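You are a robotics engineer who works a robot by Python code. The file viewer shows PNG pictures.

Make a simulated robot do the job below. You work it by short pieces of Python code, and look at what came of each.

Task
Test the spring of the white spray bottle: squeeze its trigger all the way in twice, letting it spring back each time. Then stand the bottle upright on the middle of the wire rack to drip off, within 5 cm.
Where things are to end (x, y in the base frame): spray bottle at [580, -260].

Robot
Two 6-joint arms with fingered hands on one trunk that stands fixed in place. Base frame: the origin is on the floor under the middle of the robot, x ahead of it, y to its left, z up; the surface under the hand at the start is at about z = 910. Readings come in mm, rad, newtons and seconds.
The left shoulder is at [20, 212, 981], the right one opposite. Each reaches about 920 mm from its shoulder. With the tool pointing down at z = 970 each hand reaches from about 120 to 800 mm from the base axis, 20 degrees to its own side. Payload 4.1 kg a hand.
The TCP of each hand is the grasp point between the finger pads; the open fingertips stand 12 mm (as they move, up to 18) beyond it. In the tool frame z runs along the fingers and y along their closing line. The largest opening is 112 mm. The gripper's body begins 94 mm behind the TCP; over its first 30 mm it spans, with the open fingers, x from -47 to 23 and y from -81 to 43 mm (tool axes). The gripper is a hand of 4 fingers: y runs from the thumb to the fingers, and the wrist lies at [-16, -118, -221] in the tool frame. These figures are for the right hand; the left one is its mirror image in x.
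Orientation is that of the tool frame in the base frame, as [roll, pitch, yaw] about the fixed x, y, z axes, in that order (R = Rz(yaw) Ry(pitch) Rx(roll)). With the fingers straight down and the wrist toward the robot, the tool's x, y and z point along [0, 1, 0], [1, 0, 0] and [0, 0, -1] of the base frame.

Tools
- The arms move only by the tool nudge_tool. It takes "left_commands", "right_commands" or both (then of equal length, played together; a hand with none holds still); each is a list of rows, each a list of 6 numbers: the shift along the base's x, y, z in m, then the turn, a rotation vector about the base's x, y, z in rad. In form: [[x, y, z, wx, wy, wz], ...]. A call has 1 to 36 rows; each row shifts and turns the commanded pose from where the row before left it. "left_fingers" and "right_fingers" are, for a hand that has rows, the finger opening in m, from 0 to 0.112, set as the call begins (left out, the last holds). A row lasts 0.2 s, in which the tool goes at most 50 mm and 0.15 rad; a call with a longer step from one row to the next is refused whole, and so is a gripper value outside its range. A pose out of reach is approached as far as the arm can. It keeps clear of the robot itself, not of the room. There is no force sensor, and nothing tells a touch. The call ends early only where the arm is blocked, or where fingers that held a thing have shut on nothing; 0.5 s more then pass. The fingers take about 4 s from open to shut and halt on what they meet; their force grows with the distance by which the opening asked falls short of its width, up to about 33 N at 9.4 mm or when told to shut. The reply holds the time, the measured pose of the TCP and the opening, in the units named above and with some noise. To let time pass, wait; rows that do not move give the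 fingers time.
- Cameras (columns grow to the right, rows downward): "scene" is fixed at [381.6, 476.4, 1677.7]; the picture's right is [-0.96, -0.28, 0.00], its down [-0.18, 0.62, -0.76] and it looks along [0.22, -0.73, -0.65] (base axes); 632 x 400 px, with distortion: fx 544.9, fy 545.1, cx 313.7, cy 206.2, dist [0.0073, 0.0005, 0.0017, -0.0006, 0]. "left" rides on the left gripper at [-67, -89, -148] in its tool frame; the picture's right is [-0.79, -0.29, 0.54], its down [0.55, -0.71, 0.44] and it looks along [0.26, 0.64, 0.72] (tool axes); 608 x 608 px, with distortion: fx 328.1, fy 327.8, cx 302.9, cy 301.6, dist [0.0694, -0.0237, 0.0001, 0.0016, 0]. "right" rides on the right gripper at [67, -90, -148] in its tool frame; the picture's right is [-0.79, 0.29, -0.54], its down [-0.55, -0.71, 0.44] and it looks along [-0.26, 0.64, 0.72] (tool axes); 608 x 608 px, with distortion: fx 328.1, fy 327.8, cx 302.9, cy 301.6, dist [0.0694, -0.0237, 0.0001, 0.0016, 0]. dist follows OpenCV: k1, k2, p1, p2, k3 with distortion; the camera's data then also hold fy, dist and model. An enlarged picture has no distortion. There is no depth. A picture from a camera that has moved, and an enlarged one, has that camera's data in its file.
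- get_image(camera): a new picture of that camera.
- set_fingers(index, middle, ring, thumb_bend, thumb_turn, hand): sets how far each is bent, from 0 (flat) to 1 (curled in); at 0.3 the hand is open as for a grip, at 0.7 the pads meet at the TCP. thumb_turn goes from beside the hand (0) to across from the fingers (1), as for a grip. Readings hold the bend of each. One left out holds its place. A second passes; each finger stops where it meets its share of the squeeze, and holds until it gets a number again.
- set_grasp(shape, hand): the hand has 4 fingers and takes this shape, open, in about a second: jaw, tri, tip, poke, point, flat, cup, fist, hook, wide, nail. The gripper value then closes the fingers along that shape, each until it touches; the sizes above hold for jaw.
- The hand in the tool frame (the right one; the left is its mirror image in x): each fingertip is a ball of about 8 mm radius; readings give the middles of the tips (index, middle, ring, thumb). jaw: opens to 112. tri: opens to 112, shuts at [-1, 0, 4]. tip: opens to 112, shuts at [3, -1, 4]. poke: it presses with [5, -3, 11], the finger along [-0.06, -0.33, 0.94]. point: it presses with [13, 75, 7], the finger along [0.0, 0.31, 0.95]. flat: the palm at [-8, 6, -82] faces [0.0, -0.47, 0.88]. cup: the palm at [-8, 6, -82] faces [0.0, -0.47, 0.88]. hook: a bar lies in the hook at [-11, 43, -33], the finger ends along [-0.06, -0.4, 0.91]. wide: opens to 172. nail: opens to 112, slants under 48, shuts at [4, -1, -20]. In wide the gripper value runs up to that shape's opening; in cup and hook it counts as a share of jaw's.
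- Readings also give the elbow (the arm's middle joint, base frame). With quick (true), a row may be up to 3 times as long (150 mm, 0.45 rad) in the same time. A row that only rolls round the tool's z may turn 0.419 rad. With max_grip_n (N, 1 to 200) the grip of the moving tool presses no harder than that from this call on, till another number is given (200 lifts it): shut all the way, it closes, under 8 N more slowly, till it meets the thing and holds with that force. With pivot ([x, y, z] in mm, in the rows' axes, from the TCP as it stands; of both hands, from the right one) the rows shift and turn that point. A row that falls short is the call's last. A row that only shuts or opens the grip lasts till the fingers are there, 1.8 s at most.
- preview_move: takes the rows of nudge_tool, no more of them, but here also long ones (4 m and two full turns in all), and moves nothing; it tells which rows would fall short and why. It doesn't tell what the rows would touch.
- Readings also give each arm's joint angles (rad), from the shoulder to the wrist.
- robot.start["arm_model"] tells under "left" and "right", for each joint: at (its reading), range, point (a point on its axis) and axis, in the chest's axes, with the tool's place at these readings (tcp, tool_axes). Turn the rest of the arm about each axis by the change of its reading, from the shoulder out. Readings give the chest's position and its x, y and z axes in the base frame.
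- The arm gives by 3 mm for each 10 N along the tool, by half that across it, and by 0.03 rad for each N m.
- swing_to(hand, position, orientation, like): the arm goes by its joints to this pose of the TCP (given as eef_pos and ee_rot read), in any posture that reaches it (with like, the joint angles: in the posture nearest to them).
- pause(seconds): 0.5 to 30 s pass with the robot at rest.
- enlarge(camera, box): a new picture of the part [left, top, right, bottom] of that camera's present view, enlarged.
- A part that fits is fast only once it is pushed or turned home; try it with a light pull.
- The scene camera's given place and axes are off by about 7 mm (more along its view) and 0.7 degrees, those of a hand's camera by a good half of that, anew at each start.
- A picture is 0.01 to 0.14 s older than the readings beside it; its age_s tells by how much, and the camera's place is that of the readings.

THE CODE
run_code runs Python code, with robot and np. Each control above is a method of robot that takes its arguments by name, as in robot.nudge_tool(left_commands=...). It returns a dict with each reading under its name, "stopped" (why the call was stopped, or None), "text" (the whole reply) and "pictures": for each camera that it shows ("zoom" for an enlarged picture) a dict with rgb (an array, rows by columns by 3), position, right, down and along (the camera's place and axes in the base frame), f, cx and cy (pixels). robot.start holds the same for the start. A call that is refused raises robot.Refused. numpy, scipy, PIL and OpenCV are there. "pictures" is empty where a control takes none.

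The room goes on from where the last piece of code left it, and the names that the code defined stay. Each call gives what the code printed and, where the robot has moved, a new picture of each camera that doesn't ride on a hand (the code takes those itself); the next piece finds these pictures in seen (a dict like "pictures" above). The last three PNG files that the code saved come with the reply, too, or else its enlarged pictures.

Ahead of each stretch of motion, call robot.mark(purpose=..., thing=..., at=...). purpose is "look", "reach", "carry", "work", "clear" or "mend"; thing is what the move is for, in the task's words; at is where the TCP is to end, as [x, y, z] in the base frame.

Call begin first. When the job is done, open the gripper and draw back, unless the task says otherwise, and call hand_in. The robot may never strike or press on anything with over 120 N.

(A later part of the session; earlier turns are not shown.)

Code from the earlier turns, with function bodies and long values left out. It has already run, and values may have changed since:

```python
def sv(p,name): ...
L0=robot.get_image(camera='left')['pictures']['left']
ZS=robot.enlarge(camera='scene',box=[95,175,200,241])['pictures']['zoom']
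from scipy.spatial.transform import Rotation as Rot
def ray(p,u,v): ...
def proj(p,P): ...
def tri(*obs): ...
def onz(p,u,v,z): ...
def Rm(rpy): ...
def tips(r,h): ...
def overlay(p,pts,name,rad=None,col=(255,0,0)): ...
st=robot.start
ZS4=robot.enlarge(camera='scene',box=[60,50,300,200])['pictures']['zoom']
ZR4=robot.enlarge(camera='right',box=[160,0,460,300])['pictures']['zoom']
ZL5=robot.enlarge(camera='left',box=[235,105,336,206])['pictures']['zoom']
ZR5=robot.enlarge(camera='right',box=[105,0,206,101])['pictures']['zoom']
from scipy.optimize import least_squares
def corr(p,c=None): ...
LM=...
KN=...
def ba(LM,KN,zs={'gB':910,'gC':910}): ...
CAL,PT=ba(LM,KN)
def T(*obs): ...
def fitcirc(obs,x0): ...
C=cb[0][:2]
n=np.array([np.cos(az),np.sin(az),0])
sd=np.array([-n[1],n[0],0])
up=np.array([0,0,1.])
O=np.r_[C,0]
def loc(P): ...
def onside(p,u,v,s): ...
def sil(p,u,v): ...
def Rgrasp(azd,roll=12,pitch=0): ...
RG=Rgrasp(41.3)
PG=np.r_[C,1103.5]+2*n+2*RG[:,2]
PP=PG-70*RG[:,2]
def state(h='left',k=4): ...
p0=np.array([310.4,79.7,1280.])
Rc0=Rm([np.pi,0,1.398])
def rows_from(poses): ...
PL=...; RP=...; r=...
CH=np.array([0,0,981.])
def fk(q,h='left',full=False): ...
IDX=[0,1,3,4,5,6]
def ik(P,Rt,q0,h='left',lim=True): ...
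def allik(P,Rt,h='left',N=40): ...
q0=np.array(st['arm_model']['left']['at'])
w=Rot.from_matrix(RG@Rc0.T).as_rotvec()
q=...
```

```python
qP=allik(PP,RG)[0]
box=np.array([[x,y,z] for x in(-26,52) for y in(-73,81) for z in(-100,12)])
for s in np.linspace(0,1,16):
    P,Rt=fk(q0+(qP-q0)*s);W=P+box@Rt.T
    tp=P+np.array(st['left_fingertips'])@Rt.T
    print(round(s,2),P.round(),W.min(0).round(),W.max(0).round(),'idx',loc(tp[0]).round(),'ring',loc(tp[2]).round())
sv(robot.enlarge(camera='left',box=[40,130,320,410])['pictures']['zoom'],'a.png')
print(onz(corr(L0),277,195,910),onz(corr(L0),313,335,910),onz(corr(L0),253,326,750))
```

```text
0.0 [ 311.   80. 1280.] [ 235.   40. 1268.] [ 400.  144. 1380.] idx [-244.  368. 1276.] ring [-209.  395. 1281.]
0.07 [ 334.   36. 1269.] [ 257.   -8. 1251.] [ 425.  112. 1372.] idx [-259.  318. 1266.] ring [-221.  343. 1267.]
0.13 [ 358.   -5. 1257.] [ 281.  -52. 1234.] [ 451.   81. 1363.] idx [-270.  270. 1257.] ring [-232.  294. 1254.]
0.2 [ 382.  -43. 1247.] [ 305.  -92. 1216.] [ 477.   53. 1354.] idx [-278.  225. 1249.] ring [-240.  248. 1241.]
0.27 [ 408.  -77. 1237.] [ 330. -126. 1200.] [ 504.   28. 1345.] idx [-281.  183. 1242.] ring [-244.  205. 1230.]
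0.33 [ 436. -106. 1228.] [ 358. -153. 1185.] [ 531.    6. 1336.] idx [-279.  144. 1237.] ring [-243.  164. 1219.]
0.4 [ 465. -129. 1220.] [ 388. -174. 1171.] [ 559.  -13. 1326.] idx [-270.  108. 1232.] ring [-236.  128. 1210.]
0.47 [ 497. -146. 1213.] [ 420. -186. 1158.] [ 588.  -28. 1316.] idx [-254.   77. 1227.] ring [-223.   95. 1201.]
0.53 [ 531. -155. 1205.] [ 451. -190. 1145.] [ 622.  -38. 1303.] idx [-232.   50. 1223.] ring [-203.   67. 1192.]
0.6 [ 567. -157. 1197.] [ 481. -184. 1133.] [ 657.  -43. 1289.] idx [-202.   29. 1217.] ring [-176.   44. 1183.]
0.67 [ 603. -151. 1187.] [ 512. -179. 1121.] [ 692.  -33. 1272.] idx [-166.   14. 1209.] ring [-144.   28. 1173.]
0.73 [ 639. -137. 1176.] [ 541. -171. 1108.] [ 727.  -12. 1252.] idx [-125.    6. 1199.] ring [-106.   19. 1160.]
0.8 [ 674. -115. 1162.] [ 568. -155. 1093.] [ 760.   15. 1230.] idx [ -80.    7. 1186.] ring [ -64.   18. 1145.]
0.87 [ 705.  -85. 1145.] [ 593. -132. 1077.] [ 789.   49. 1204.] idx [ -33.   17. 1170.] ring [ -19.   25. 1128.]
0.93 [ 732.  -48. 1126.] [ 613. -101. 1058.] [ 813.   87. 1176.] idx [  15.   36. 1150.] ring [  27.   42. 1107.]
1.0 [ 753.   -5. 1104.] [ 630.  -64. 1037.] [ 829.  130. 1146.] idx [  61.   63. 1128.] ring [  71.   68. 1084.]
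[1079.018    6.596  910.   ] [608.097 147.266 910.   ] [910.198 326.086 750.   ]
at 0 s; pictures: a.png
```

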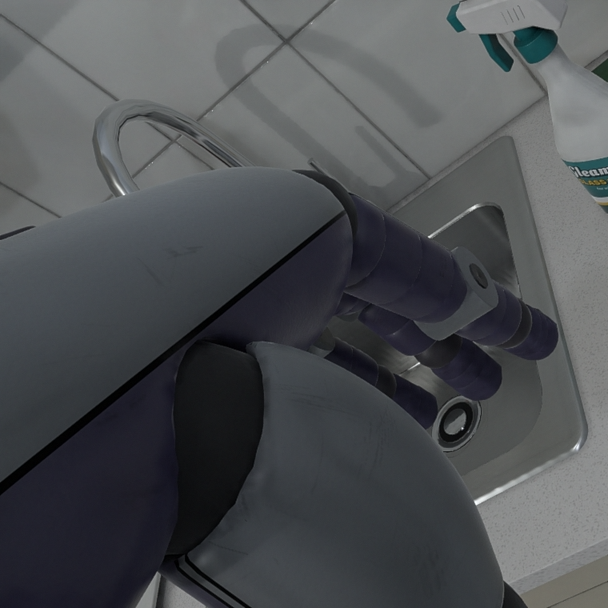

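```python
def ikpos(P,q,h='left'):
    def res(x):
        qq=q.copy();qq[[0,1,3]]=x;return fk(qq,h)[0]-P
    s=least_squares(res,q[[0,1,3]]);qq=q.copy();qq[[0,1,3]]=s.x;return qq
def ease(N,a=0.25):
    t=(np.arange(N)+.5)/N;v=np.minimum(1,np.minimum(t,1-t)/a);v=np.sin(v*np.pi/2);return np.r_[0,np.cumsum(v)/v.sum()]
def bez(pts,s):
    pts=[np.array(p,float) for p in pts]
    while len(pts)>1: pts=[a+(b-a)*s for a,b in zip(pts[:-1],pts[1:])]
    return pts[0]
PP=PG-55*RG[:,2];qP=ik(PP,RG,qP)[0]
def plan(N,show=False):
    poses=[];q=q0.copy()
    for s in ease(N):
        P=bez([p0,p0+[150,0,-70],PP-90*RG[:,2],PP],s)
        sw=min(1,s/0.92)
        q[4:]=(q0+(qP-q0)*sw)[4:];q=ikpos(P,q);Rt=fk(q)[1];poses.append((P,Rt))
        if show:
            tp=P+np.array(st['left_fingertips'])@Rt.T;W=P+box@Rt.T
            print(round(s,2),P.round(),q,W.min(0).round(),W.max(0).round(),'idx',loc(tp[0]).round())
    poses[0]=(p0,Rc0);poses[-1]=(PP,RG);return poses
poses=plan(20,True);rows=rows_from(poses);A=np.array(rows);print(np.linalg.norm(A[:,:3],axis=1).max(),np.linalg.norm(A[:,3:],axis=1).max())
for N in (18,20,22,25):
    print(N,robot.preview_move(left_commands=rows_from(plan(N)+[(PG,RG),(PG+[0,0,50],RG),(PL+[0,0,40],RP),(PL,RP),(PL-100*RP[:,2],RP)]))['text'])
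```

```text
0.0 [ 310.   80. 1280.] [-1.143  0.008  0.     1.529 -0.661  1.511  0.861] [ 234.   40. 1268.] [ 399.  144. 1380.] idx [-245.  368. 1275.]
0.01 [ 315.   80. 1278.] [-1.124  0.004  0.     1.536 -0.651  1.487  0.862] [ 238.   40. 1265.] [ 404.  145. 1379.] idx [-242.  365. 1274.]
0.04 [ 328.   80. 1272.] [-1.071 -0.004  0.     1.554 -0.625  1.417  0.863] [ 251.   40. 1256.] [ 416.  150. 1374.] idx [-232.  357. 1269.]
0.08 [ 348.   79. 1262.] [-0.988 -0.011  0.     1.581 -0.583  1.309  0.864] [ 272.   41. 1242.] [ 437.  155. 1366.] idx [-216.  343. 1260.]
0.13 [ 375.   78. 1250.] [-0.886 -0.008  0.     1.612 -0.531  1.171  0.866] [ 300.   42. 1224.] [ 463.  161. 1355.] idx [-194.  325. 1250.]
0.19 [ 407.   76. 1236.] [-0.779  0.007  0.     1.644 -0.472  1.019  0.868] [ 332.   43. 1205.] [ 491.  165. 1341.] idx [-170.  305. 1237.]
0.26 [ 439.   74. 1221.] [-0.681  0.035  0.     1.671 -0.414  0.865  0.871] [ 363.   44. 1185.] [ 522.  167. 1325.] idx [-144.  283. 1225.]
0.32 [ 472.   71. 1207.] [-0.596  0.073  0.     1.695 -0.355  0.711  0.873] [ 394.   40. 1166.] [ 554.  171. 1308.] idx [-119.  261. 1212.]
0.38 [ 506.   67. 1193.] [-0.524  0.121  0.     1.714 -0.296  0.557  0.875] [ 422.   33. 1147.] [ 588.  176. 1291.] idx [ -94.  239. 1200.]
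0.44 [ 538.   62. 1179.] [-0.466  0.177  0.     1.727 -0.237  0.403  0.877] [ 449.   26. 1130.] [ 622.  179. 1273.] idx [ -70.  217. 1187.]
0.5 [ 571.   57. 1166.] [-0.421  0.241  0.     1.734 -0.178  0.249  0.88 ] [ 476.   17. 1113.] [ 654.  181. 1255.] idx [ -46.  195. 1176.]
0.56 [ 602.   51. 1153.] [-0.389  0.31   0.     1.735 -0.119  0.095  0.882] [ 502.    9. 1097.] [ 685.  180. 1238.] idx [ -24.  173. 1165.]
0.62 [ 632.   44. 1141.] [-0.368  0.385  0.     1.728 -0.06  -0.059  0.884] [ 527.   -1. 1083.] [ 714.  177. 1220.] idx [  -4.  152. 1156.]
0.68 [ 660.   37. 1131.] [-0.358  0.464  0.     1.712 -0.001 -0.213  0.886] [ 551.  -11. 1071.] [ 741.  172. 1204.] idx [  14.  133. 1147.]
0.74 [ 686.   28. 1122.] [-0.358  0.548  0.     1.687  0.058 -0.367  0.889] [ 574.  -23. 1060.] [ 764.  165. 1188.] idx [  30.  114. 1140.]
0.81 [ 710.   19. 1115.] [-0.366  0.636  0.     1.649  0.116 -0.521  0.891] [ 594.  -35. 1051.] [ 785.  156. 1174.] idx [  43.   97. 1134.]
0.87 [ 730.    9. 1109.] [-0.382  0.729  0.     1.598  0.175 -0.673  0.893] [ 610.  -48. 1044.] [ 805.  146. 1161.] idx [  52.   83. 1131.]
0.92 [ 745.   -1. 1105.] [-0.401  0.818  0.     1.537  0.227 -0.81   0.895] [ 622.  -60. 1040.] [ 820.  134. 1150.] idx [  58.   71. 1129.]
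0.96 [ 756.   -9. 1104.] [-0.404  0.859  0.     1.479  0.227 -0.811  0.895] [ 632.  -68. 1038.] [ 831.  126. 1147.] idx [  60.   59. 1128.]
0.99 [ 761.  -14. 1104.] [-0.407  0.883  0.     1.444  0.227 -0.811  0.895] [ 638.  -74. 1038.] [ 837.  120. 1146.] idx [  61.   51. 1128.]
1.0 [ 763.  -16. 1104.] [-0.409  0.891  0.     1.432  0.227 -0.811  0.895] [ 639.  -76. 1037.] [ 839.  119. 1146.] idx [  61.   48. 1128.]
0.03633102047561958 0.12037469303065688
18 every row is in reach
left fingertips at the last pose, as now bent (base frame): [[613.0, -152.0, 1140.0], [618.0, -150.0, 1118.0], [622.0, -145.0, 1095.0], [495.0, -181.0, 1102.0]]
20 every row is in reach
left fingertips at the last pose, as now bent (base frame): [[613.0, -152.0, 1140.0], [618.0, -150.0, 1117.0], [622.0, -145.0, 1095.0], [495.0, -181.0, 1102.0]]
22 every row is in reach
left fingertips at the last pose, as now bent (base frame): [[613.0, -152.0, 1140.0], [619.0, -150.0, 1117.0], [622.0, -145.0, 1095.0], [495.0, -181.0, 1102.0]]
25 every row is in reach
left fingertips at the last pose, as now bent (base frame): [[613.0, -152.0, 1140.0], [618.0, -150.0, 1117.0], [622.0, -145.0, 1095.0], [495.0, -181.0, 1102.0]]
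at 0 s; pictures: scene
```

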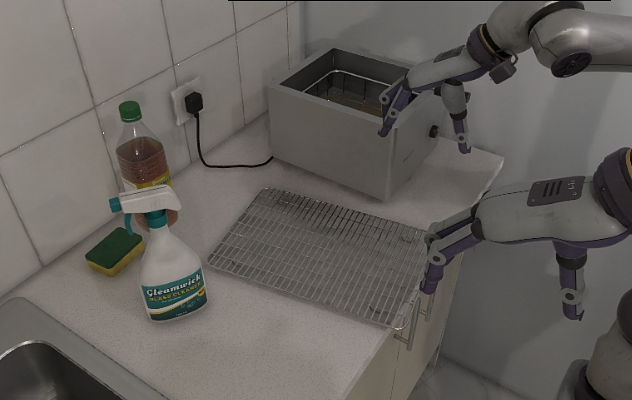

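```python
robot.mark(purpose='reach',thing='white spray bottle',at=[float(v) for v in PG])
r=robot.nudge_tool(left_commands=rows);print(r['text'],r['stopped'])
CUR=(PP.copy(),RG.copy())
def pic(cam,box=None):
    p=robot.enlarge(camera=cam,box=box)['pictures']['zoom'] if box else robot.get_image(camera=cam)['pictures'][cam]
    p['cam']=cam;return p
def W(a,s,z): return O+a*n+s*sd+z*up
model=[W(16.5*np.cos(t),16.5*np.sin(t),1117.3) for t in np.linspace(0,2*np.pi,24)]+[W(a,7,z) for a,z in[(40,1152),(45.5,1132),(43,1111),(38,1111),(38,1132)]]+[PT[k] for k in('grb','grf','r4b','r4t','r1b')]
L1=pic('left');overlay(corr(L1),model,'a.png')
uv=proj(corr(L1),W(15,0,1130))[0];L1z=pic('left',[int(uv[0]-110),int(uv[1]-110),int(uv[0]+110),int(uv[1]+110)]);overlay(corr(L1z),model+list(tips(r,'left')),'b.png')
S1=pic('scene',[80,170,270,290]);overlay(corr(S1),tips(r,'left'),'c.png',8)
```

```text
t: 4.4
left_eef_pos: [764.0, -15.4, 1104.0]
left_ee_rot: [1.584, 1.362, 0.731]
left_finger_gap: 111.9
left_shape: jaw
left_bend: [0.3, 0.3, 0.3, 0.3, 0.97]
left_fingertips: [[-11.7, 62.3, 4.5], [11.7, 64.4, 4.0], [33.0, 63.7, -0.4], [0.1, -63.8, 1.5]]
left_joint angles: [-0.405, 0.89, 0.0, 1.428, 0.222, -0.801, 0.897]
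left_elbow: [310.0, 166.9, 1216.6]
right_eef_pos: [427.4, -261.7, 1213.7]
right_ee_rot: [3.14, 0.001, 1.398]
right_finger_gap: 111.9
right_shape: jaw
right_bend: [0.3, 0.3, 0.3, 0.3, 0.97]
right_fingertips: [[10.6, 62.5, 3.0], [-10.5, 64.0, 3.8], [-34.1, 64.2, -0.2], [0.1, -63.2, 2.8]]
right_joint angles: [-0.527, -0.037, 0.0, 1.634, -0.721, 1.218, 0.726]
right_elbow: [38.5, -330.1, 1333.1]
left joints allow a turn about the tool's z of: [2.094, -0.524]
chest position: [-0.7, -0.2, 981.4]
chest axes: [[1.0, 0.0, 0.0], [0.0, 1.0, 0.0], [0.0, 0.0, 1.0]] None
at 4 s; pictures: scene, a.png, b.png, c.png
```

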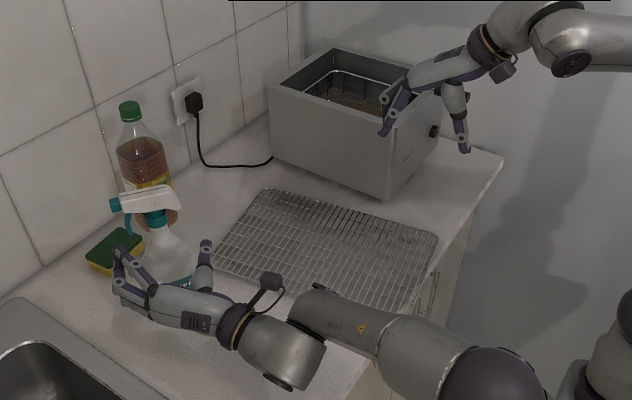

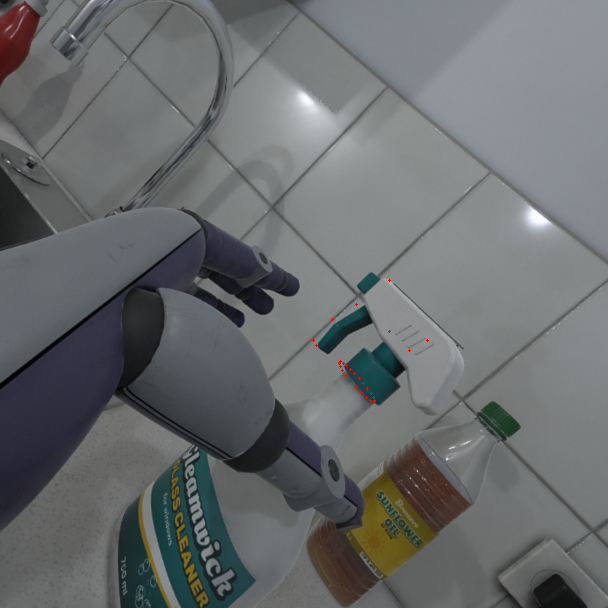

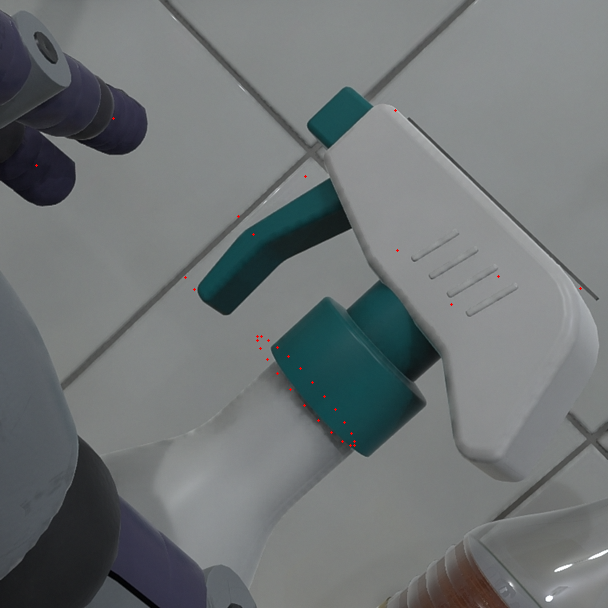

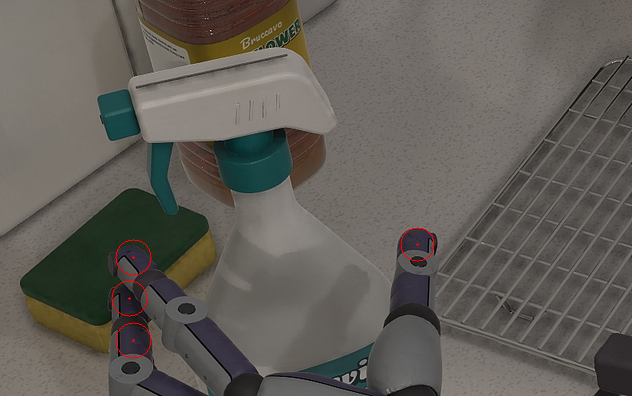

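```python
print(proj(corr(L1z),PT['tA']),proj(corr(L1),PT['cap']))
for k,uv in dict(grb=(597,298),grf=(409,119),r4b=(468,314),r4t=(517,286),r1b=(413,259),tA=(598,439)).items(): LM[k].append((L1z,*uv))
LM['cap'].append((L1,505,415))
LM['socktl']=[(ZS4,292,109),(ZR4,462,300),(L1,550,539)]
t1=tips(r,'left');KN+=[(S1,131,258,t1[0]),(S1,416,246,t1[3]),(L1z,114,122,t1[0]),(L1z,43,174,t1[1])]
PTold=PT;CAL,PT=ba(LM,KN);print(CAL)
for k,v in PTold.items(): print(k,PT[k],PT[k]-v)
cobs=[(ZS,312,303),(ZS,330,317),(ZS,360,321),(ZS,400,311),(ZS,430,291),(ZS,439,270),(ZL5,305,323),(ZL5,320,327),(ZL5,350,314),(ZL5,375,290),(ZL5,388,262),(ZR5,208,215),(ZR5,225,252),(ZR5,290,304),(ZR5,350,324),(ZR5,385,314)]
cb=fitcirc(cobs,[790,-60,1120,17]);print(cb)
d=PT['grf']-PT['grb'];print(np.degrees(np.arctan2(d[1],d[0])))
C=cb[0][:2];az=np.arctan2(d[1],d[0]);n=np.array([np.cos(az),np.sin(az),0]);sd=np.array([-n[1],n[0],0]);O=np.r_[C,0]
for uv in [(197,291),(226,315),(247,229),(280,262),(329,180),(346,226)]: print(uv,onside(L1z,*uv,6),onside(L1z,*uv,-6))
for uv in [(277,364),(235,402),(200,430),(160,443),(350,452),(310,490),(277,522),(258,560),(271,347),(366,456),(330,297),(426,402)]: print(uv,*sil(L1z,*uv))
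print([loc(t) for t in t1])
```

```text
[[579.181 430.553]] [[500.782 410.023]]
cost 45.48089210444891 77 1.8187050542351435
[[-0.193 -9.094  4.97  -0.007 -0.006 -0.001]
 [ 2.975 -0.053  0.252  0.008  0.007  0.005]
 [ 1.126  0.68  -0.263 -0.003  0.006  0.007]]
tA [1030.27  -268.628 1164.442] [-4.199 -3.224  2.861]
tB [ 972.833 -462.741 1162.919] [-2.707 -2.902  1.118]
gB [ 973.631 -462.493  911.178] [-1.056 -3.498  0.522]
sock [ 967.288 -428.525 1038.006] [-2.057 -2.876  1.214]
cap [ 949.725 -258.218 1185.059] [-0.75  -3.582  0.55 ]
gC [1094.353  -73.285  910.807] [ 1.734 -4.27   1.057]
grb [ 778.072  -76.105 1177.969] [-0.057 -2.506  0.774]
grf [ 827.752  -33.347 1181.35 ] [ 0.176 -3.116  0.868]
r4b [ 778.282  -60.083 1156.368] [-0.019 -2.538  0.947]
r4t [ 776.276  -61.634 1167.473] [-0.164 -2.571  0.972]
r1b [ 791.824  -48.305 1156.383] [ 0.028 -2.656  0.99 ]
new [751.254 -70.902 957.627] [ 0.653 -2.18   1.226]
(array([ 796.715,  -59.8  , 1118.382,   16.456]), array([ 0.1,  0.4,  0.2, -0.3,  0.3,  0.3, -0.4, -0. ,  0.2,  0.2,  0.1, -0.2, -0.3, -0.2, -0.3, -0.1]))
40.71758493067027
(197, 291) [  42.71     6.    1111.125] [  51.596   -6.    1108.559]
(226, 315) [  31.044    6.    1113.552] [  39.202   -6.    1111.137]
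(247, 229) [  46.137    6.    1131.706] [  55.238   -6.    1130.424]
(280, 262) [  31.539    6.    1132.72 ] [  39.729   -6.    1131.502]
(329, 180) [  39.491    6.    1155.796] [  48.177   -6.    1156.018]
(346, 226) [  25.998    6.    1150.814] [  33.841   -6.    1150.725]
(277, 364) [  10.882    6.266 1116.494] 12.557378852582668
(235, 402) [  10.994    6.339 1102.804] 12.690982893191226
(200, 430) [  11.614    6.748 1091.846] 13.43270569996371
(160, 443) [  15.033    9.116 1082.3  ] 17.58049037917174
(350, 452) [ -11.881   -5.127 1115.62 ] 12.939668033876265
(310, 490) [ -12.195   -5.241 1102.754] 13.27377672323781
(277, 522) [ -12.557   -5.371 1091.927] 13.65751120642358
(258, 560) [ -15.764   -6.46  1082.823] 17.036424155340146
(271, 347) [  14.054    8.419 1118.209] 16.382859503395576
(366, 456) [ -14.641   -6.091 1117.832] 15.85769460393246
(330, 297) [  13.404    7.964 1136.592] 15.591600174582814
(426, 402) [ -14.597   -6.076 1136.232] 15.811501484274931
[array([  62.722,   50.861, 1128.346]), array([  69.622,   51.474, 1105.891]), array([  73.319,   55.959, 1084.921]), array([ -58.214,   53.066, 1090.675])]
at 4 s; pictures: none, as the robot has not moved
```

```python
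def move(P,Rt=None,N=5,via=(),a=0.35,**kw):
    global CUR
    P0,R0_=CUR;Rt=R0_ if Rt is None else Rt;w=Rot.from_matrix(Rt@R0_.T).as_rotvec()
    poses=[(bez([P0,*via,P],s),Rot.from_rotvec(w*s).as_matrix()@R0_) for s in ease(N,a)]
    r=robot.nudge_tool(left_commands=rows_from(poses),**kw);CUR=(np.array(P,float),Rt.copy());show(r);return r
def show(r):
    print(r['stopped'],r['t'],r['left_eef_pos'],'roterr',Rot.from_matrix(Rm(r['left_ee_rot'])@CUR[1].T).as_rotvec(),r['left_finger_gap'],r['left_bend'],r['left_fingertips']);print(np.array([loc(t) for t in tips(r,'left')]).round(1))
RG=Rgrasp(40.8);PG=np.r_[C,1104.3]+1.0*n+2*RG[:,2]
robot.mark(purpose='reach',thing='white spray bottle',at=[float(v) for v in PG])
r=move(PG,RG,N=6)
def look():
    a=pic('left',[200,230,520,550]);sv(a,'a.png');b=pic('scene',[90,175,230,263]);sv(b,'b.png');return a,b
L2,S2=look()
```

```text
None 5.9 [798.8, -60.5, 1105.6] roterr [0.002 0.002 0.006] 112.0 [0.3, 0.3, 0.3, 0.3, 0.97] [[-11.7, 62.3, 4.5], [11.7, 64.4, 4.0], [33.0, 63.7, -0.4], [0.1, -63.8, 1.5]]
[[  59.7   -6.  1129.9]
 [  66.6   -5.4 1107.5]
 [  70.3   -0.9 1086.5]
 [ -61.3   -3.8 1092.3]]
at 6 s; pictures: scene, a.png, b.png
```

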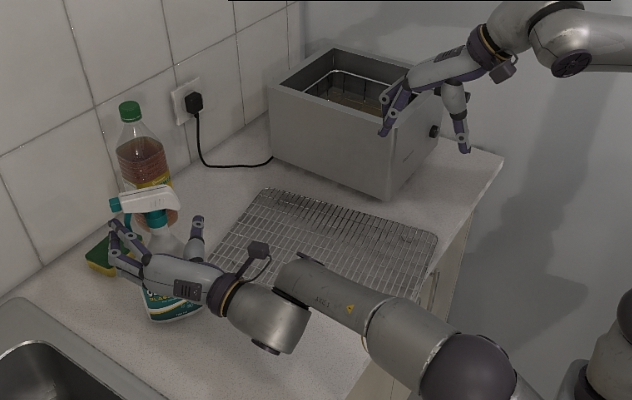

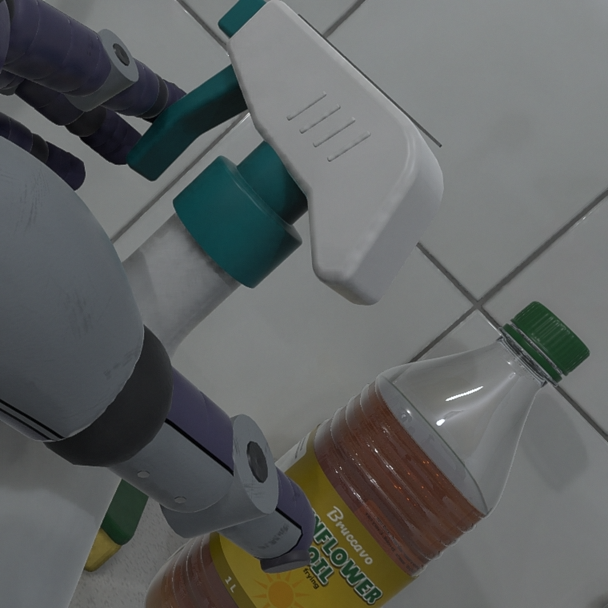

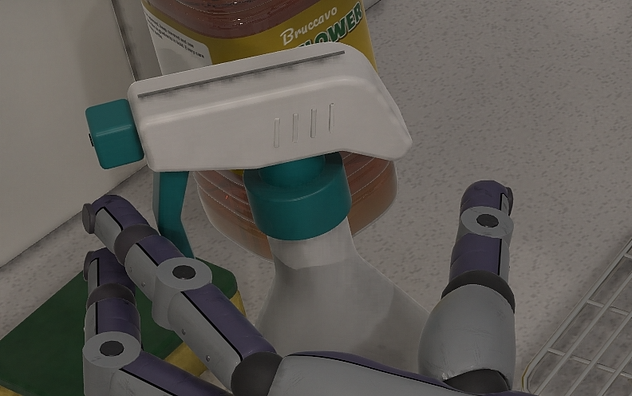

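```python
for k,uv in dict(grb=(440,146),r4b=(329,159),r4t=(370,135),r1b=(289,119)).items(): print(k,proj(corr(L2),PT[k])[0]-uv)
Rt=Rm(r['left_ee_rot']);Pt=np.array(r['left_eef_pos'])
for nm,o in dict(pip=[(S2,184,272),(L2,120,52)],thumbip=[(S2,487,220),(L2,257,462)]).items():
    P,e=T(*o);print(nm,loc(P),e,Rt.T@(P-Pt))
for uv in [(127,163),(152,181)]: print(onside(L2,*uv,6),onside(L2,*uv,0),onside(L2,*uv,-6))
print('tip',loc(T((ZS,219,358),(ZL5,249,349),(ZR5,193,143))[0]))
```

```text
grb [4.425 6.834]
r4b [3.606 8.802]
r4t [3.161 6.714]
r1b [2.73  7.394]
pip [  42.398   38.843 1137.395] [0.6, 0.6] [-22.379  47.24  -40.513]
thumbip [ -57.58    19.227 1106.166] [0.7, 0.7] [-12.63  -57.169 -21.555]
[  44.258    6.    1111.14 ] [  50.671    0.    1109.22 ] [  57.083   -6.    1107.3  ]
[  30.762    6.    1114.844] [  36.582   -0.    1113.087] [  42.403   -6.    1111.329]
tip [  41.681    5.185 1110.405]
at 6 s; pictures: none, as the robot has not moved
```

```python
PG=PG-[0,0,3]-2*RG[:,2]
robot.mark(purpose='reach',thing='white spray bottle',at=[float(v) for v in PG])
r=move(PG,RG,N=1)
r=robot.set_fingers(middle=0.72,thumb_bend=0.72,hand='left');show(r)
L3,S3=look()
```

```text
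None 6.6 [798.7, -59.2, 1100.5] roterr [ 0.002  0.004 -0.002] 112.0 [0.3, 0.3, 0.3, 0.3, 0.97] [[-11.7, 62.3, 4.5], [11.7, 64.4, 4.0], [33.0, 63.7, -0.4], [0.1, -63.8, 1.5]]
[[  60.4   -5.5 1124.8]
 [  67.3   -4.9 1102.3]
 [  71.    -0.4 1081.4]
 [ -60.5   -2.3 1087.2]]
None 7.9 [799.0, -58.8, 1100.1] roterr [-0.003  0.002 -0.003] 62.2 [0.28, 0.58, 0.3, 0.74, 0.98] [[-12.8, 66.0, 2.2], [11.1, 21.9, 7.1], [33.0, 63.7, -0.4], [-6.2, -11.0, 5.0]]
[[  64.4   -3.  1126.1]
 [  26.1   -7.9 1093.7]
 [  71.5   -0.5 1080.8]
 [  -9.7   -5.7 1103.9]]
at 8 s; pictures: scene, a.png, b.png
```

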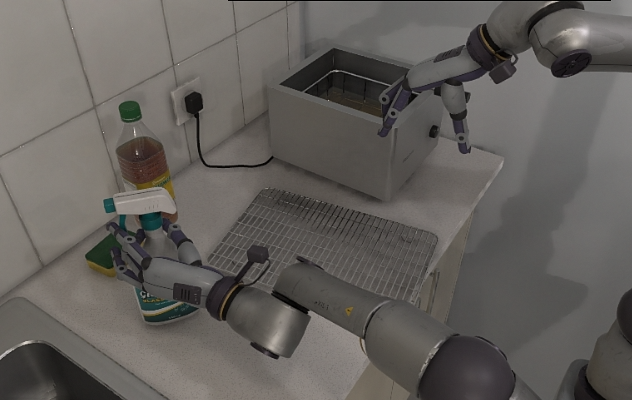

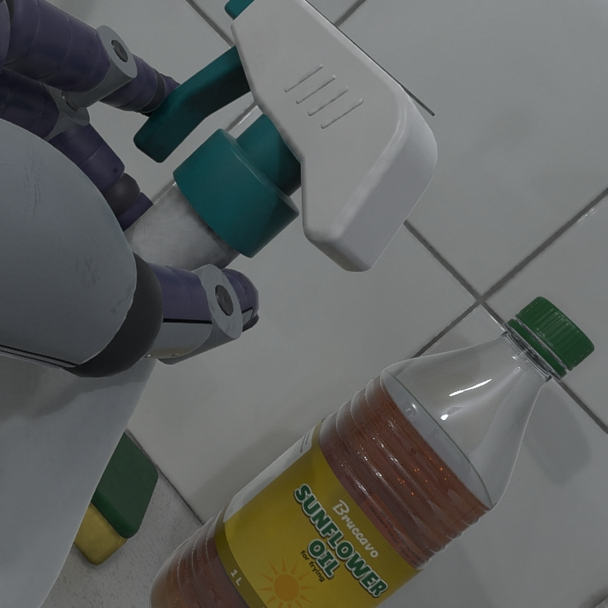

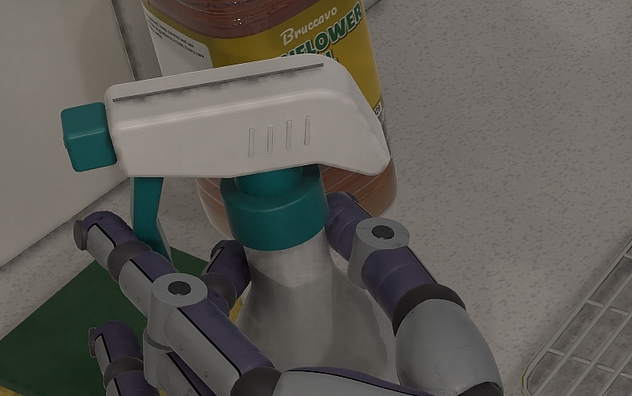

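```python
def pose(obs,prior=0.3):
    c0=W(0,0,1100)
    def res(x):
        Rb=Rot.from_rotvec(x[3:]).as_matrix()
        return np.r_[np.concatenate([proj(corr(p),c0+x[:3]+Rb@(PT[k]-c0))[0]-[u,v] for k,p,u,v in obs])/1.5,x[3:]/prior]
    s=least_squares(res,np.zeros(6));B=np.array([n,sd,up])
    print('shift',B@s.x[:3],'rot deg (n,s,z)',np.degrees(B@s.x[3:]),'neck',c0+s.x[:3],'res',np.abs(s.fun).max()*1.5);return s.x
pose([('grb',L2,440,146),('r4b',L2,329,159),('r4t',L2,370,135),('r1b',L2,289,119),('grb',S2,345,52),('grf',S2,138,96),('r4b',S2,331,133),('r4t',S2,332,104),('r1b',S2,276,147)])
pose([('grb',L3,434,114),('r4b',L3,322,127),('r4t',L3,362,100),('r1b',L3,286,90),('grb',S3,323,65),('grf',S3,114,101),('r4b',S3,307,146),('r4t',S3,308,117),('r1b',S3,251,157)])
S3b=pic('scene',[80,160,250,330]);sv(S3b,'a.png');L3b=pic('left');sv(L3b,'b.png');L3c=pic('left',[240,240,360,360]);sv(L3c,'c.png')
```

```text
shift [0.68  3.409 0.698] rot deg (n,s,z) [ 1.377 -0.305 -0.791] neck [ 795.007  -56.773 1100.698] res 3.297192121271223
shift [7.845 4.075 1.326] rot deg (n,s,z) [ 0.589 -0.357 -3.419] neck [ 800.002  -51.594 1101.326] res 2.338806395196258
at 8 s; pictures: a.png, b.png, c.png
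```

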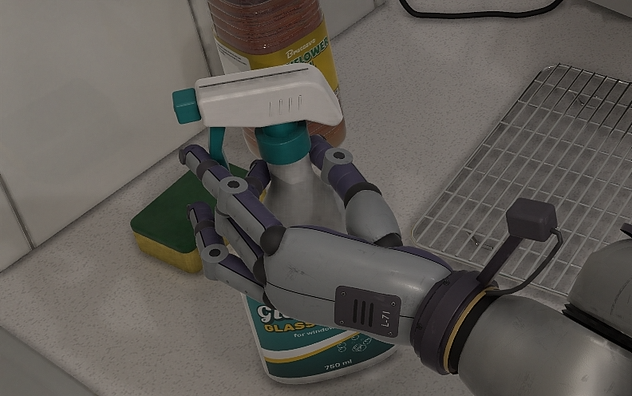

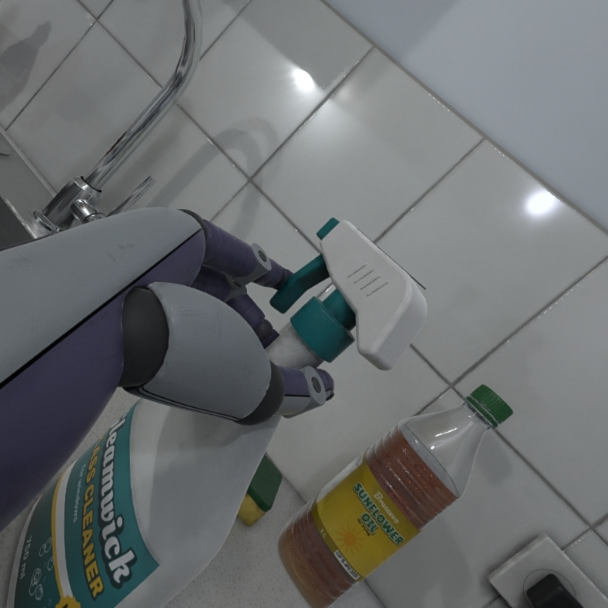

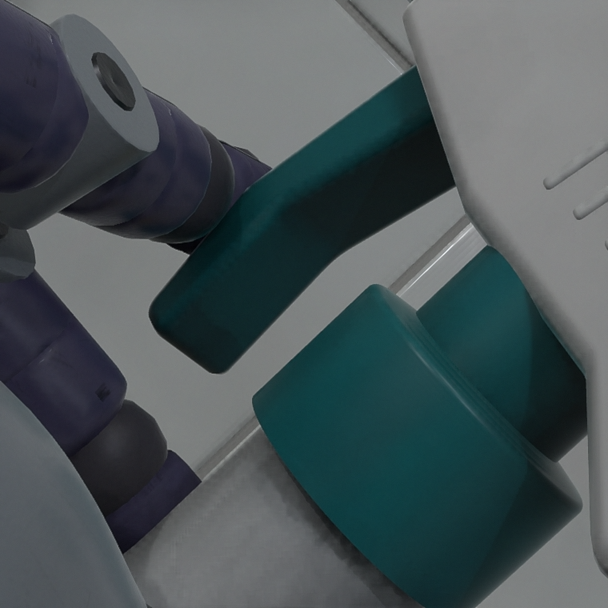

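```python
robot.mark(purpose='work',thing='trigger of the white spray bottle',at=[float(v) for v in PG])
r=robot.set_fingers(index=0.7,hand='left');show(r);print(r['text'][:300])
L4,S4=look();L4c=pic('left',[240,260,360,380]);sv(L4c,'c.png')
```

```text
None 9.0 [798.9, -59.4, 1100.1] roterr [ 0.001  0.002 -0.004] 63.9 [0.27, 0.59, 0.3, 0.73, 0.99] [[-13.5, 68.8, 1.5], [11.1, 21.9, 7.1], [33.0, 63.7, -0.4], [-6.9, -10.0, 4.3]]
[[  66.4   -2.9 1127.6]
 [  25.6   -8.3 1093.8]
 [  71.1   -0.9 1081. ]
 [  -9.3   -5.4 1104.8]]
t: 9.0
left_eef_pos: [798.9, -59.4, 1100.1]
left_ee_rot: [1.583, 1.362, 0.72]
left_finger_gap: 63.9
left_shape: fingers
left_bend: [0.27, 0.59, 0.3, 0.73, 0.99]
left_fingertips: [[-13.5, 68.8, 1.5], [11.1, 21.9, 7.1], [33.0, 63.7, -0.4], [-6.9, -10.0, 4.3]]
left_joint angles: [-0.442, 1.031, 0.0, 1.
at 9 s; pictures: scene, a.png, b.png, c.png
```

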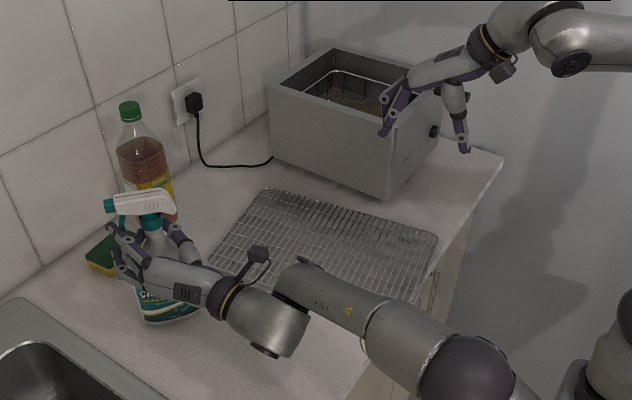

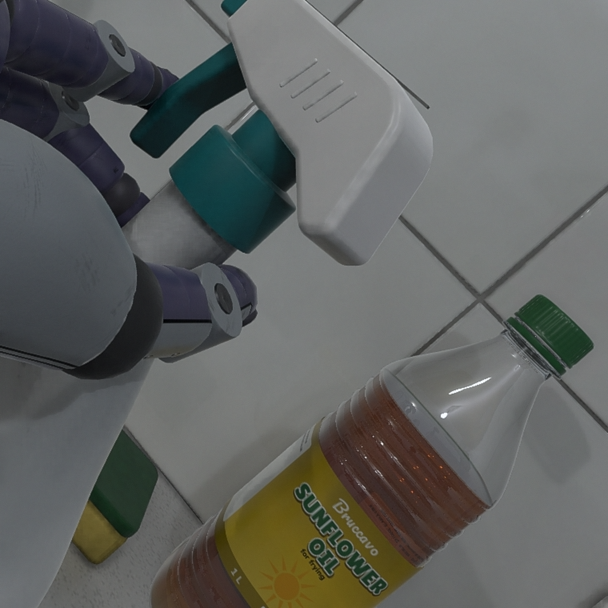

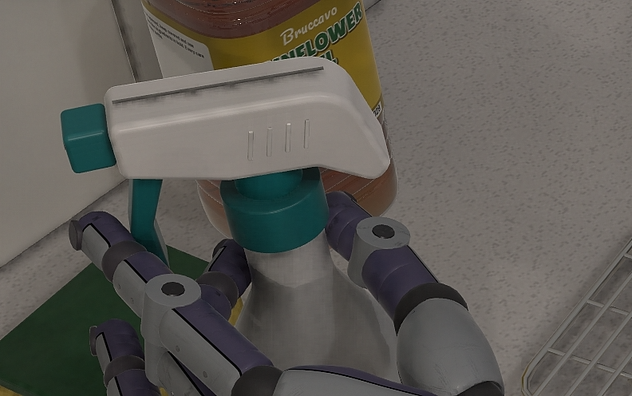

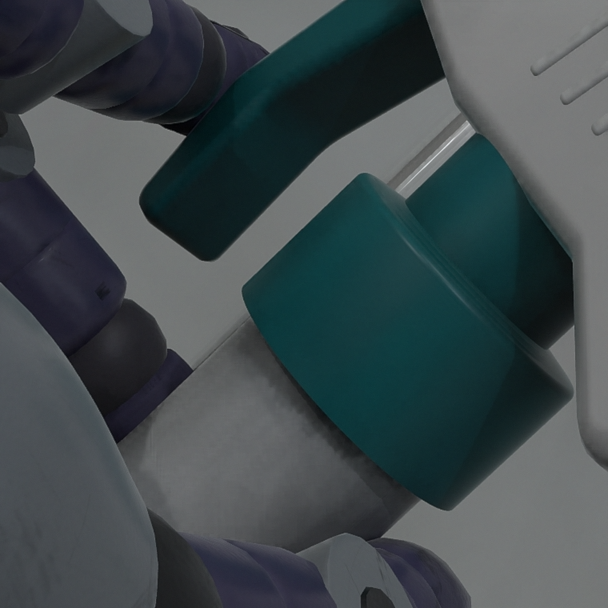

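```python
x=pose([('grb',L4,429,108),('r4b',L4,316,122),('r4t',L4,357,94),('r1b',L4,280,86),('grb',S4,323,68),('grf',S4,113,102),('r4b',S4,306,149),('r4t',S4,307,121),('r1b',S4,250,160)])
def bp(x,P): c0=W(0,0,1100);return c0+x[:3]+Rot.from_rotvec(x[3:]).as_matrix()@(P-c0)
model=[W(16.5*np.cos(t),16.5*np.sin(t),1118.3) for t in np.linspace(0,2*np.pi,24)]+[W(a,s,z) for s in(6,-6) for a,z in[(40,1153),(46,1132),(43,1111),(38,1111),(39,1132)]]+[PT[k] for k in('grb','grf','r4b','r4t','r1b')]
overlay(corr(L4c),[bp(x,P) for P in model],'a.png')
Rt=Rm(r['left_ee_rot']);Pt=np.array(r['left_eef_pos'])
for nm,P in dict(neck=W(0,0,1100),trig_near=W(46,6,1128),trig_far=W(46,-6,1128)).items(): print(nm,Rt.T@(bp(x,P)-Pt))
P,e=T((S4,175,288),(L4,117,45));print('pip',Rt.T@(P-Pt),loc(P),e)
print('knuckle',Rt.T@(onz(corr(S2),255,378,1119)-Pt),loc(onz(corr(S2),255,378,1119)))
S4c=pic('scene',[95,205,165,265]);sv(S4c,'b.png')
```

```text
shift [8.033 5.113 0.922] rot deg (n,s,z) [ 0.675 -0.165 -4.811] neck [ 799.468  -50.685 1100.922] res 1.7056033477613823
neck [ 0.476  6.134 -6.253]
trig_near [-17.502  57.211  -8.238]
trig_far [-17.594  56.234   3.722]
pip [-23.036  49.879 -39.951] [  46.042   38.631 1133.075] [0.5, 0.5]
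knuckle [-12.434  31.564 -76.717] [  30.417   75.474 1119.   ]
at 9 s; pictures: a.png, b.png
```

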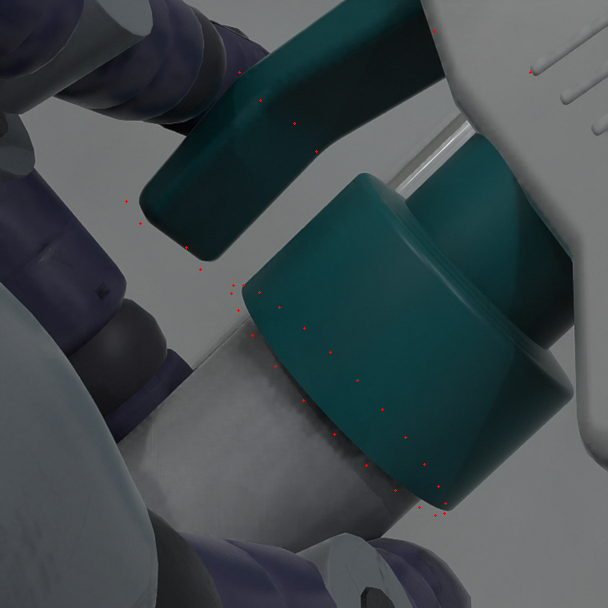

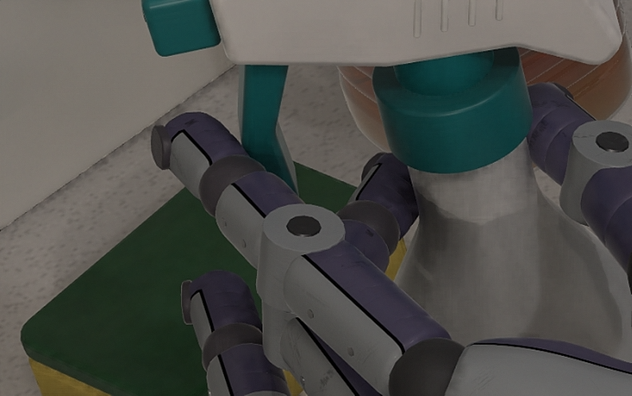

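```python
r=robot.pause(seconds=1.0);show(r)
L5,S5=look();L5c=pic('left',[240,260,360,380]);sv(L5c,'c.png')
```

```text
None 10.0 [799.0, -59.3, 1100.1] roterr [ 0.001  0.002 -0.004] 63.8 [0.27, 0.59, 0.3, 0.73, 0.99] [[-11.3, 68.5, 2.1], [11.1, 21.9, 7.1], [33.0, 63.7, -0.4], [-6.9, -10.0, 4.3]]
[[  66.7   -3.4 1125.3]
 [  25.8   -8.3 1093.8]
 [  71.2   -0.8 1081. ]
 [  -9.2   -5.4 1104.8]]
at 10 s; pictures: scene, a.png, b.png, c.png
```

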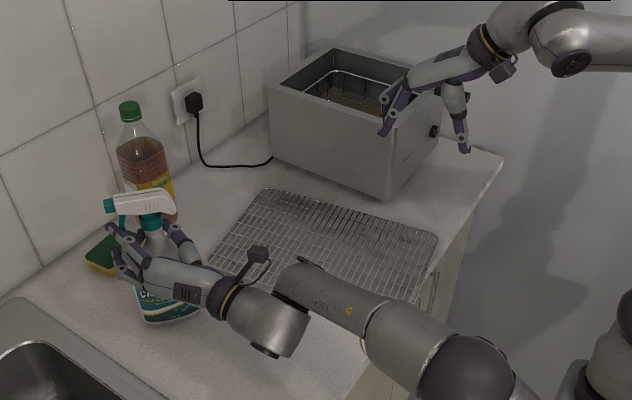

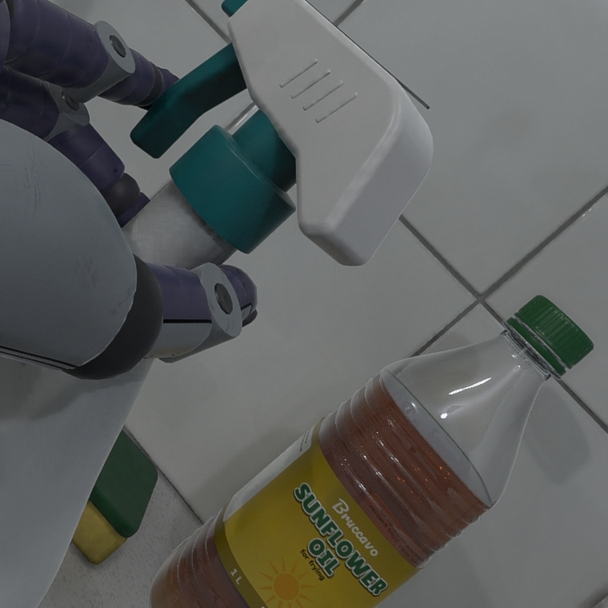

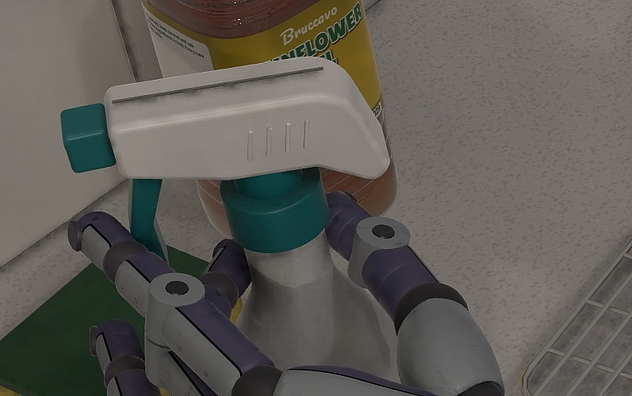

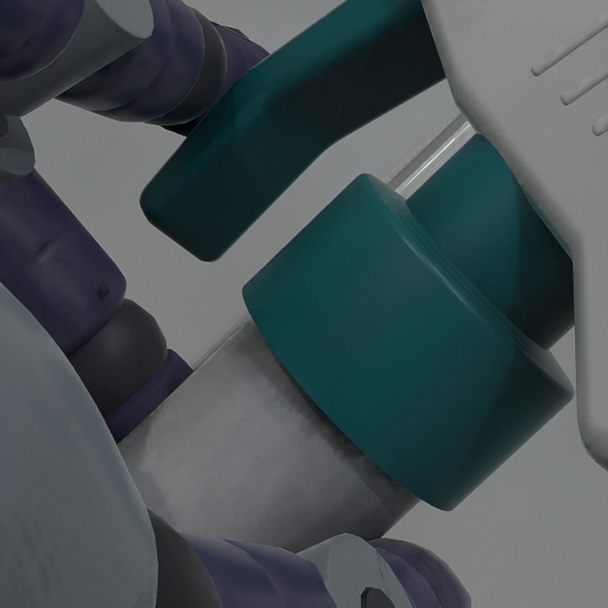

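```python
r=robot.set_fingers(index=1.0,hand='left');show(r)
L5,S5=look();L5c=pic('left',[240,260,360,380]);sv(L5c,'c.png')
```

```text
None 10.8 [799.0, -59.3, 1100.1] roterr [ 0.     0.004 -0.002] 63.9 [0.27, 0.59, 0.3, 0.73, 0.99] [[-12.0, 68.3, 1.6], [11.1, 21.9, 7.1], [33.0, 63.7, -0.4], [-6.9, -10.0, 4.3]]
[[  66.4   -2.8 1125.9]
 [  25.8   -8.2 1093.7]
 [  71.2   -0.7 1080.9]
 [  -9.1   -5.4 1104.8]]
at 11 s; pictures: scene, a.png, b.png, c.png
```

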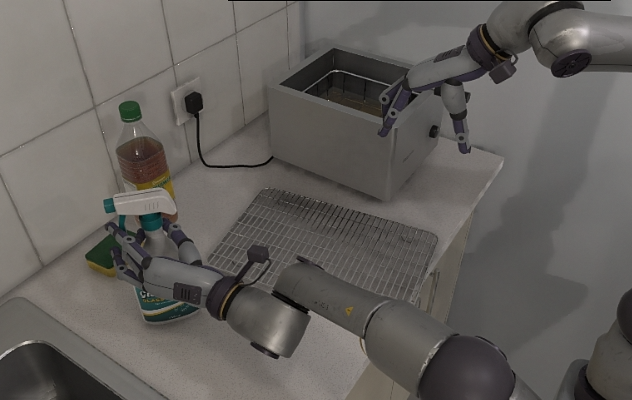

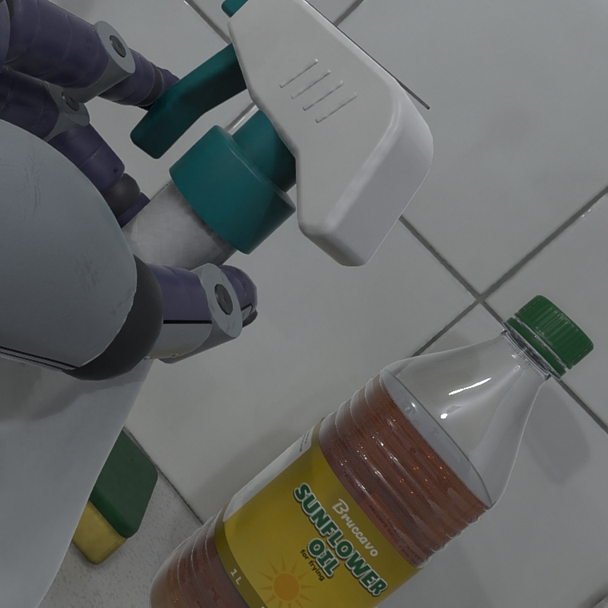

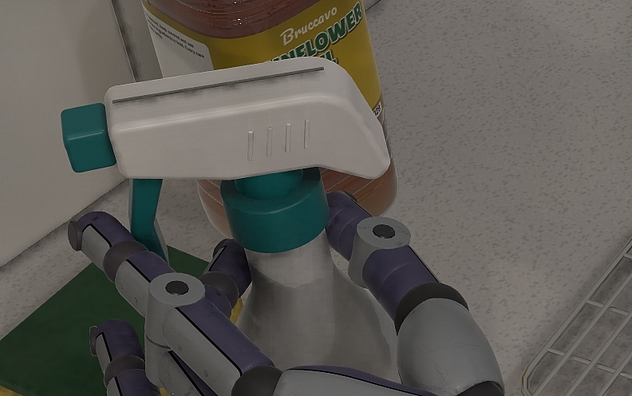

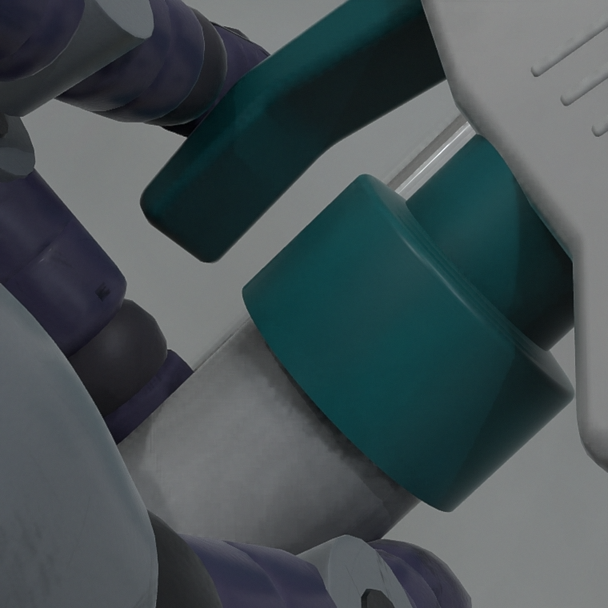

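```python
robot.mark(purpose='mend',thing='white spray bottle',at=[799.,-52.,1114.])
r=robot.set_fingers(index=0.24,middle=0.26,thumb_bend=0.48,hand='left');show(r)
L6,S6=look();S6b=pic('scene',[80,160,250,330]);sv(S6b,'c.png')
```

```text
None 12.1 [798.7, -59.3, 1100.6] roterr [ 0.003  0.002 -0.003] 98.5 [0.24, 0.27, 0.3, 0.52, 0.99] [[-12.9, 72.5, 0.5], [11.2, 71.4, 3.7], [33.0, 63.7, -0.4], [-0.1, -40.0, 2.3]]
[[  70.1   -1.6 1128.3]
 [  74.    -4.7 1104.5]
 [  71.    -0.5 1081.6]
 [ -37.3   -3.1 1092.4]]
at 12 s; pictures: scene, a.png, b.png, c.png
```

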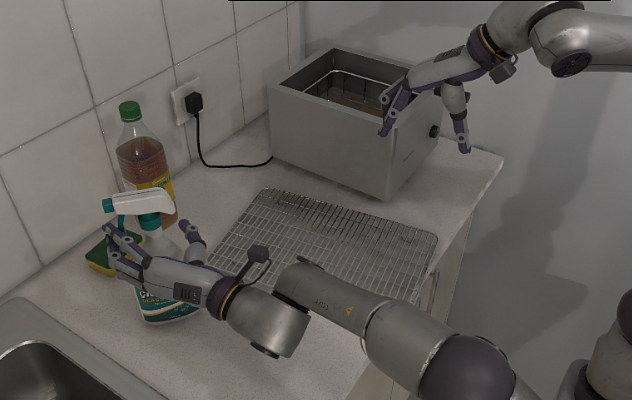

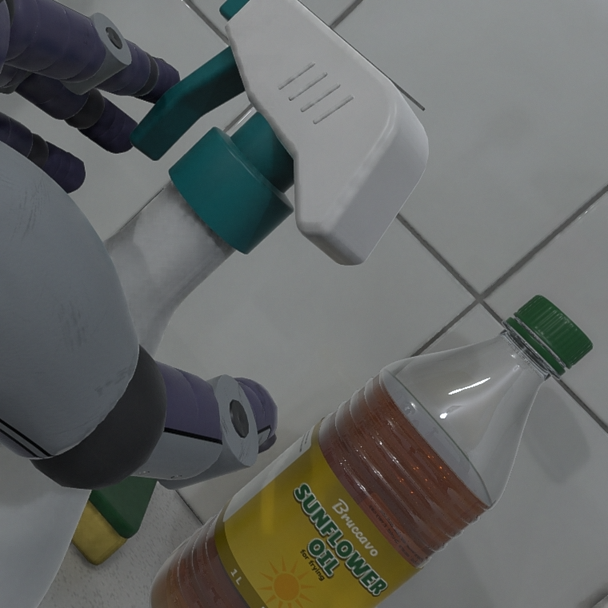

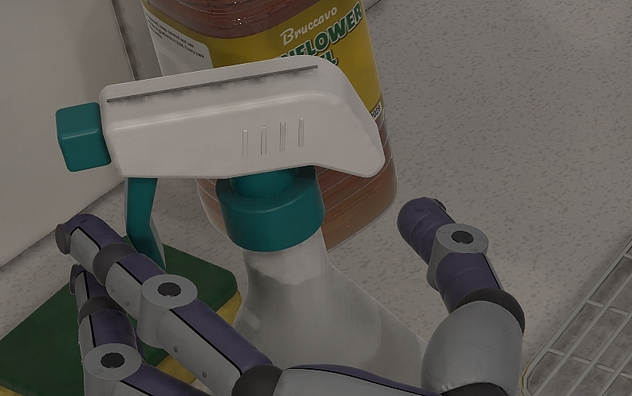

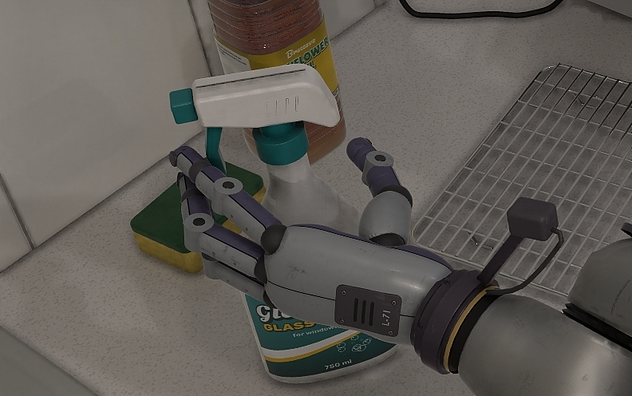

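```python
x6=pose([('grb',L6,424,109),('r4b',L6,314,123),('r4t',L6,353,96),('r1b',L6,278,88),('grb',S6,317,67),('grf',S6,107,101),('r4b',S6,301,148),('r4t',S6,301,120),('r1b',S6,245,159)])
NK=bp(x6,W(0,0,1100));azb=np.degrees(az+x6[5]);print(NK,azb)
RG2=Rgrasp(azb-14,roll=15)
PG2=np.r_[NK[:2],1115.0]+np.r_[(2*RG2[:,1]-1.0*RG2[:,2])[:2],0];print(PG2)
for nm,P in dict(neck=W(0,0,1110),tn=W(44,6,1118),tf=W(44,-6,1118),knee=W(46,6,1132),tip=W(43,0,1111),noz=W(58,0,1162),headfront=W(43,12,1159),tail=W(-36,10,1136),sh=W(20,0,1080)).items(): print(nm,RG2.T@(bp(x6,P)-PG2))
print(robot.preview_move(left_commands=rows_from([CUR,(PG2,RG2),(PG2+[0,0,50],RG2),(np.array([580,-260,1170.]),RG2),(np.array([580,-260,1125.]),RG2),(np.array([580,-260,1125.])-120*RG2[:,2],RG2)]))['text'])
```

```text
shift [9.196 3.514 0.702] rot deg (n,s,z) [ 0.697  0.124 -4.889] neck [ 801.393  -51.138 1100.702] res 2.1033443340413953
[ 801.393  -51.138 1100.702] 35.82905771456693
[ 802.814  -49.491 1115.   ]
neck [ 3.667 -2.925  1.111]
tn [  6.67   39.012 -15.268]
tf [ 7.561 41.778 -3.625]
knee [ -6.325  44.583 -15.597]
tip [13.612 37.61  -9.282]
noz [-31.767  65.128 -12.347]
headfront [-33.571  47.522 -20.394]
tail [-31.285 -32.078   0.405]
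sh [37.674  7.881 -4.06 ]
every row is in reach
left fingertips at the last pose, as now bent (base frame): [[598.0, -124.0, 1156.0], [604.0, -125.0, 1133.0], [602.0, -122.0, 1109.0], [502.0, -165.0, 1115.0]]
at 12 s; pictures: scene
```

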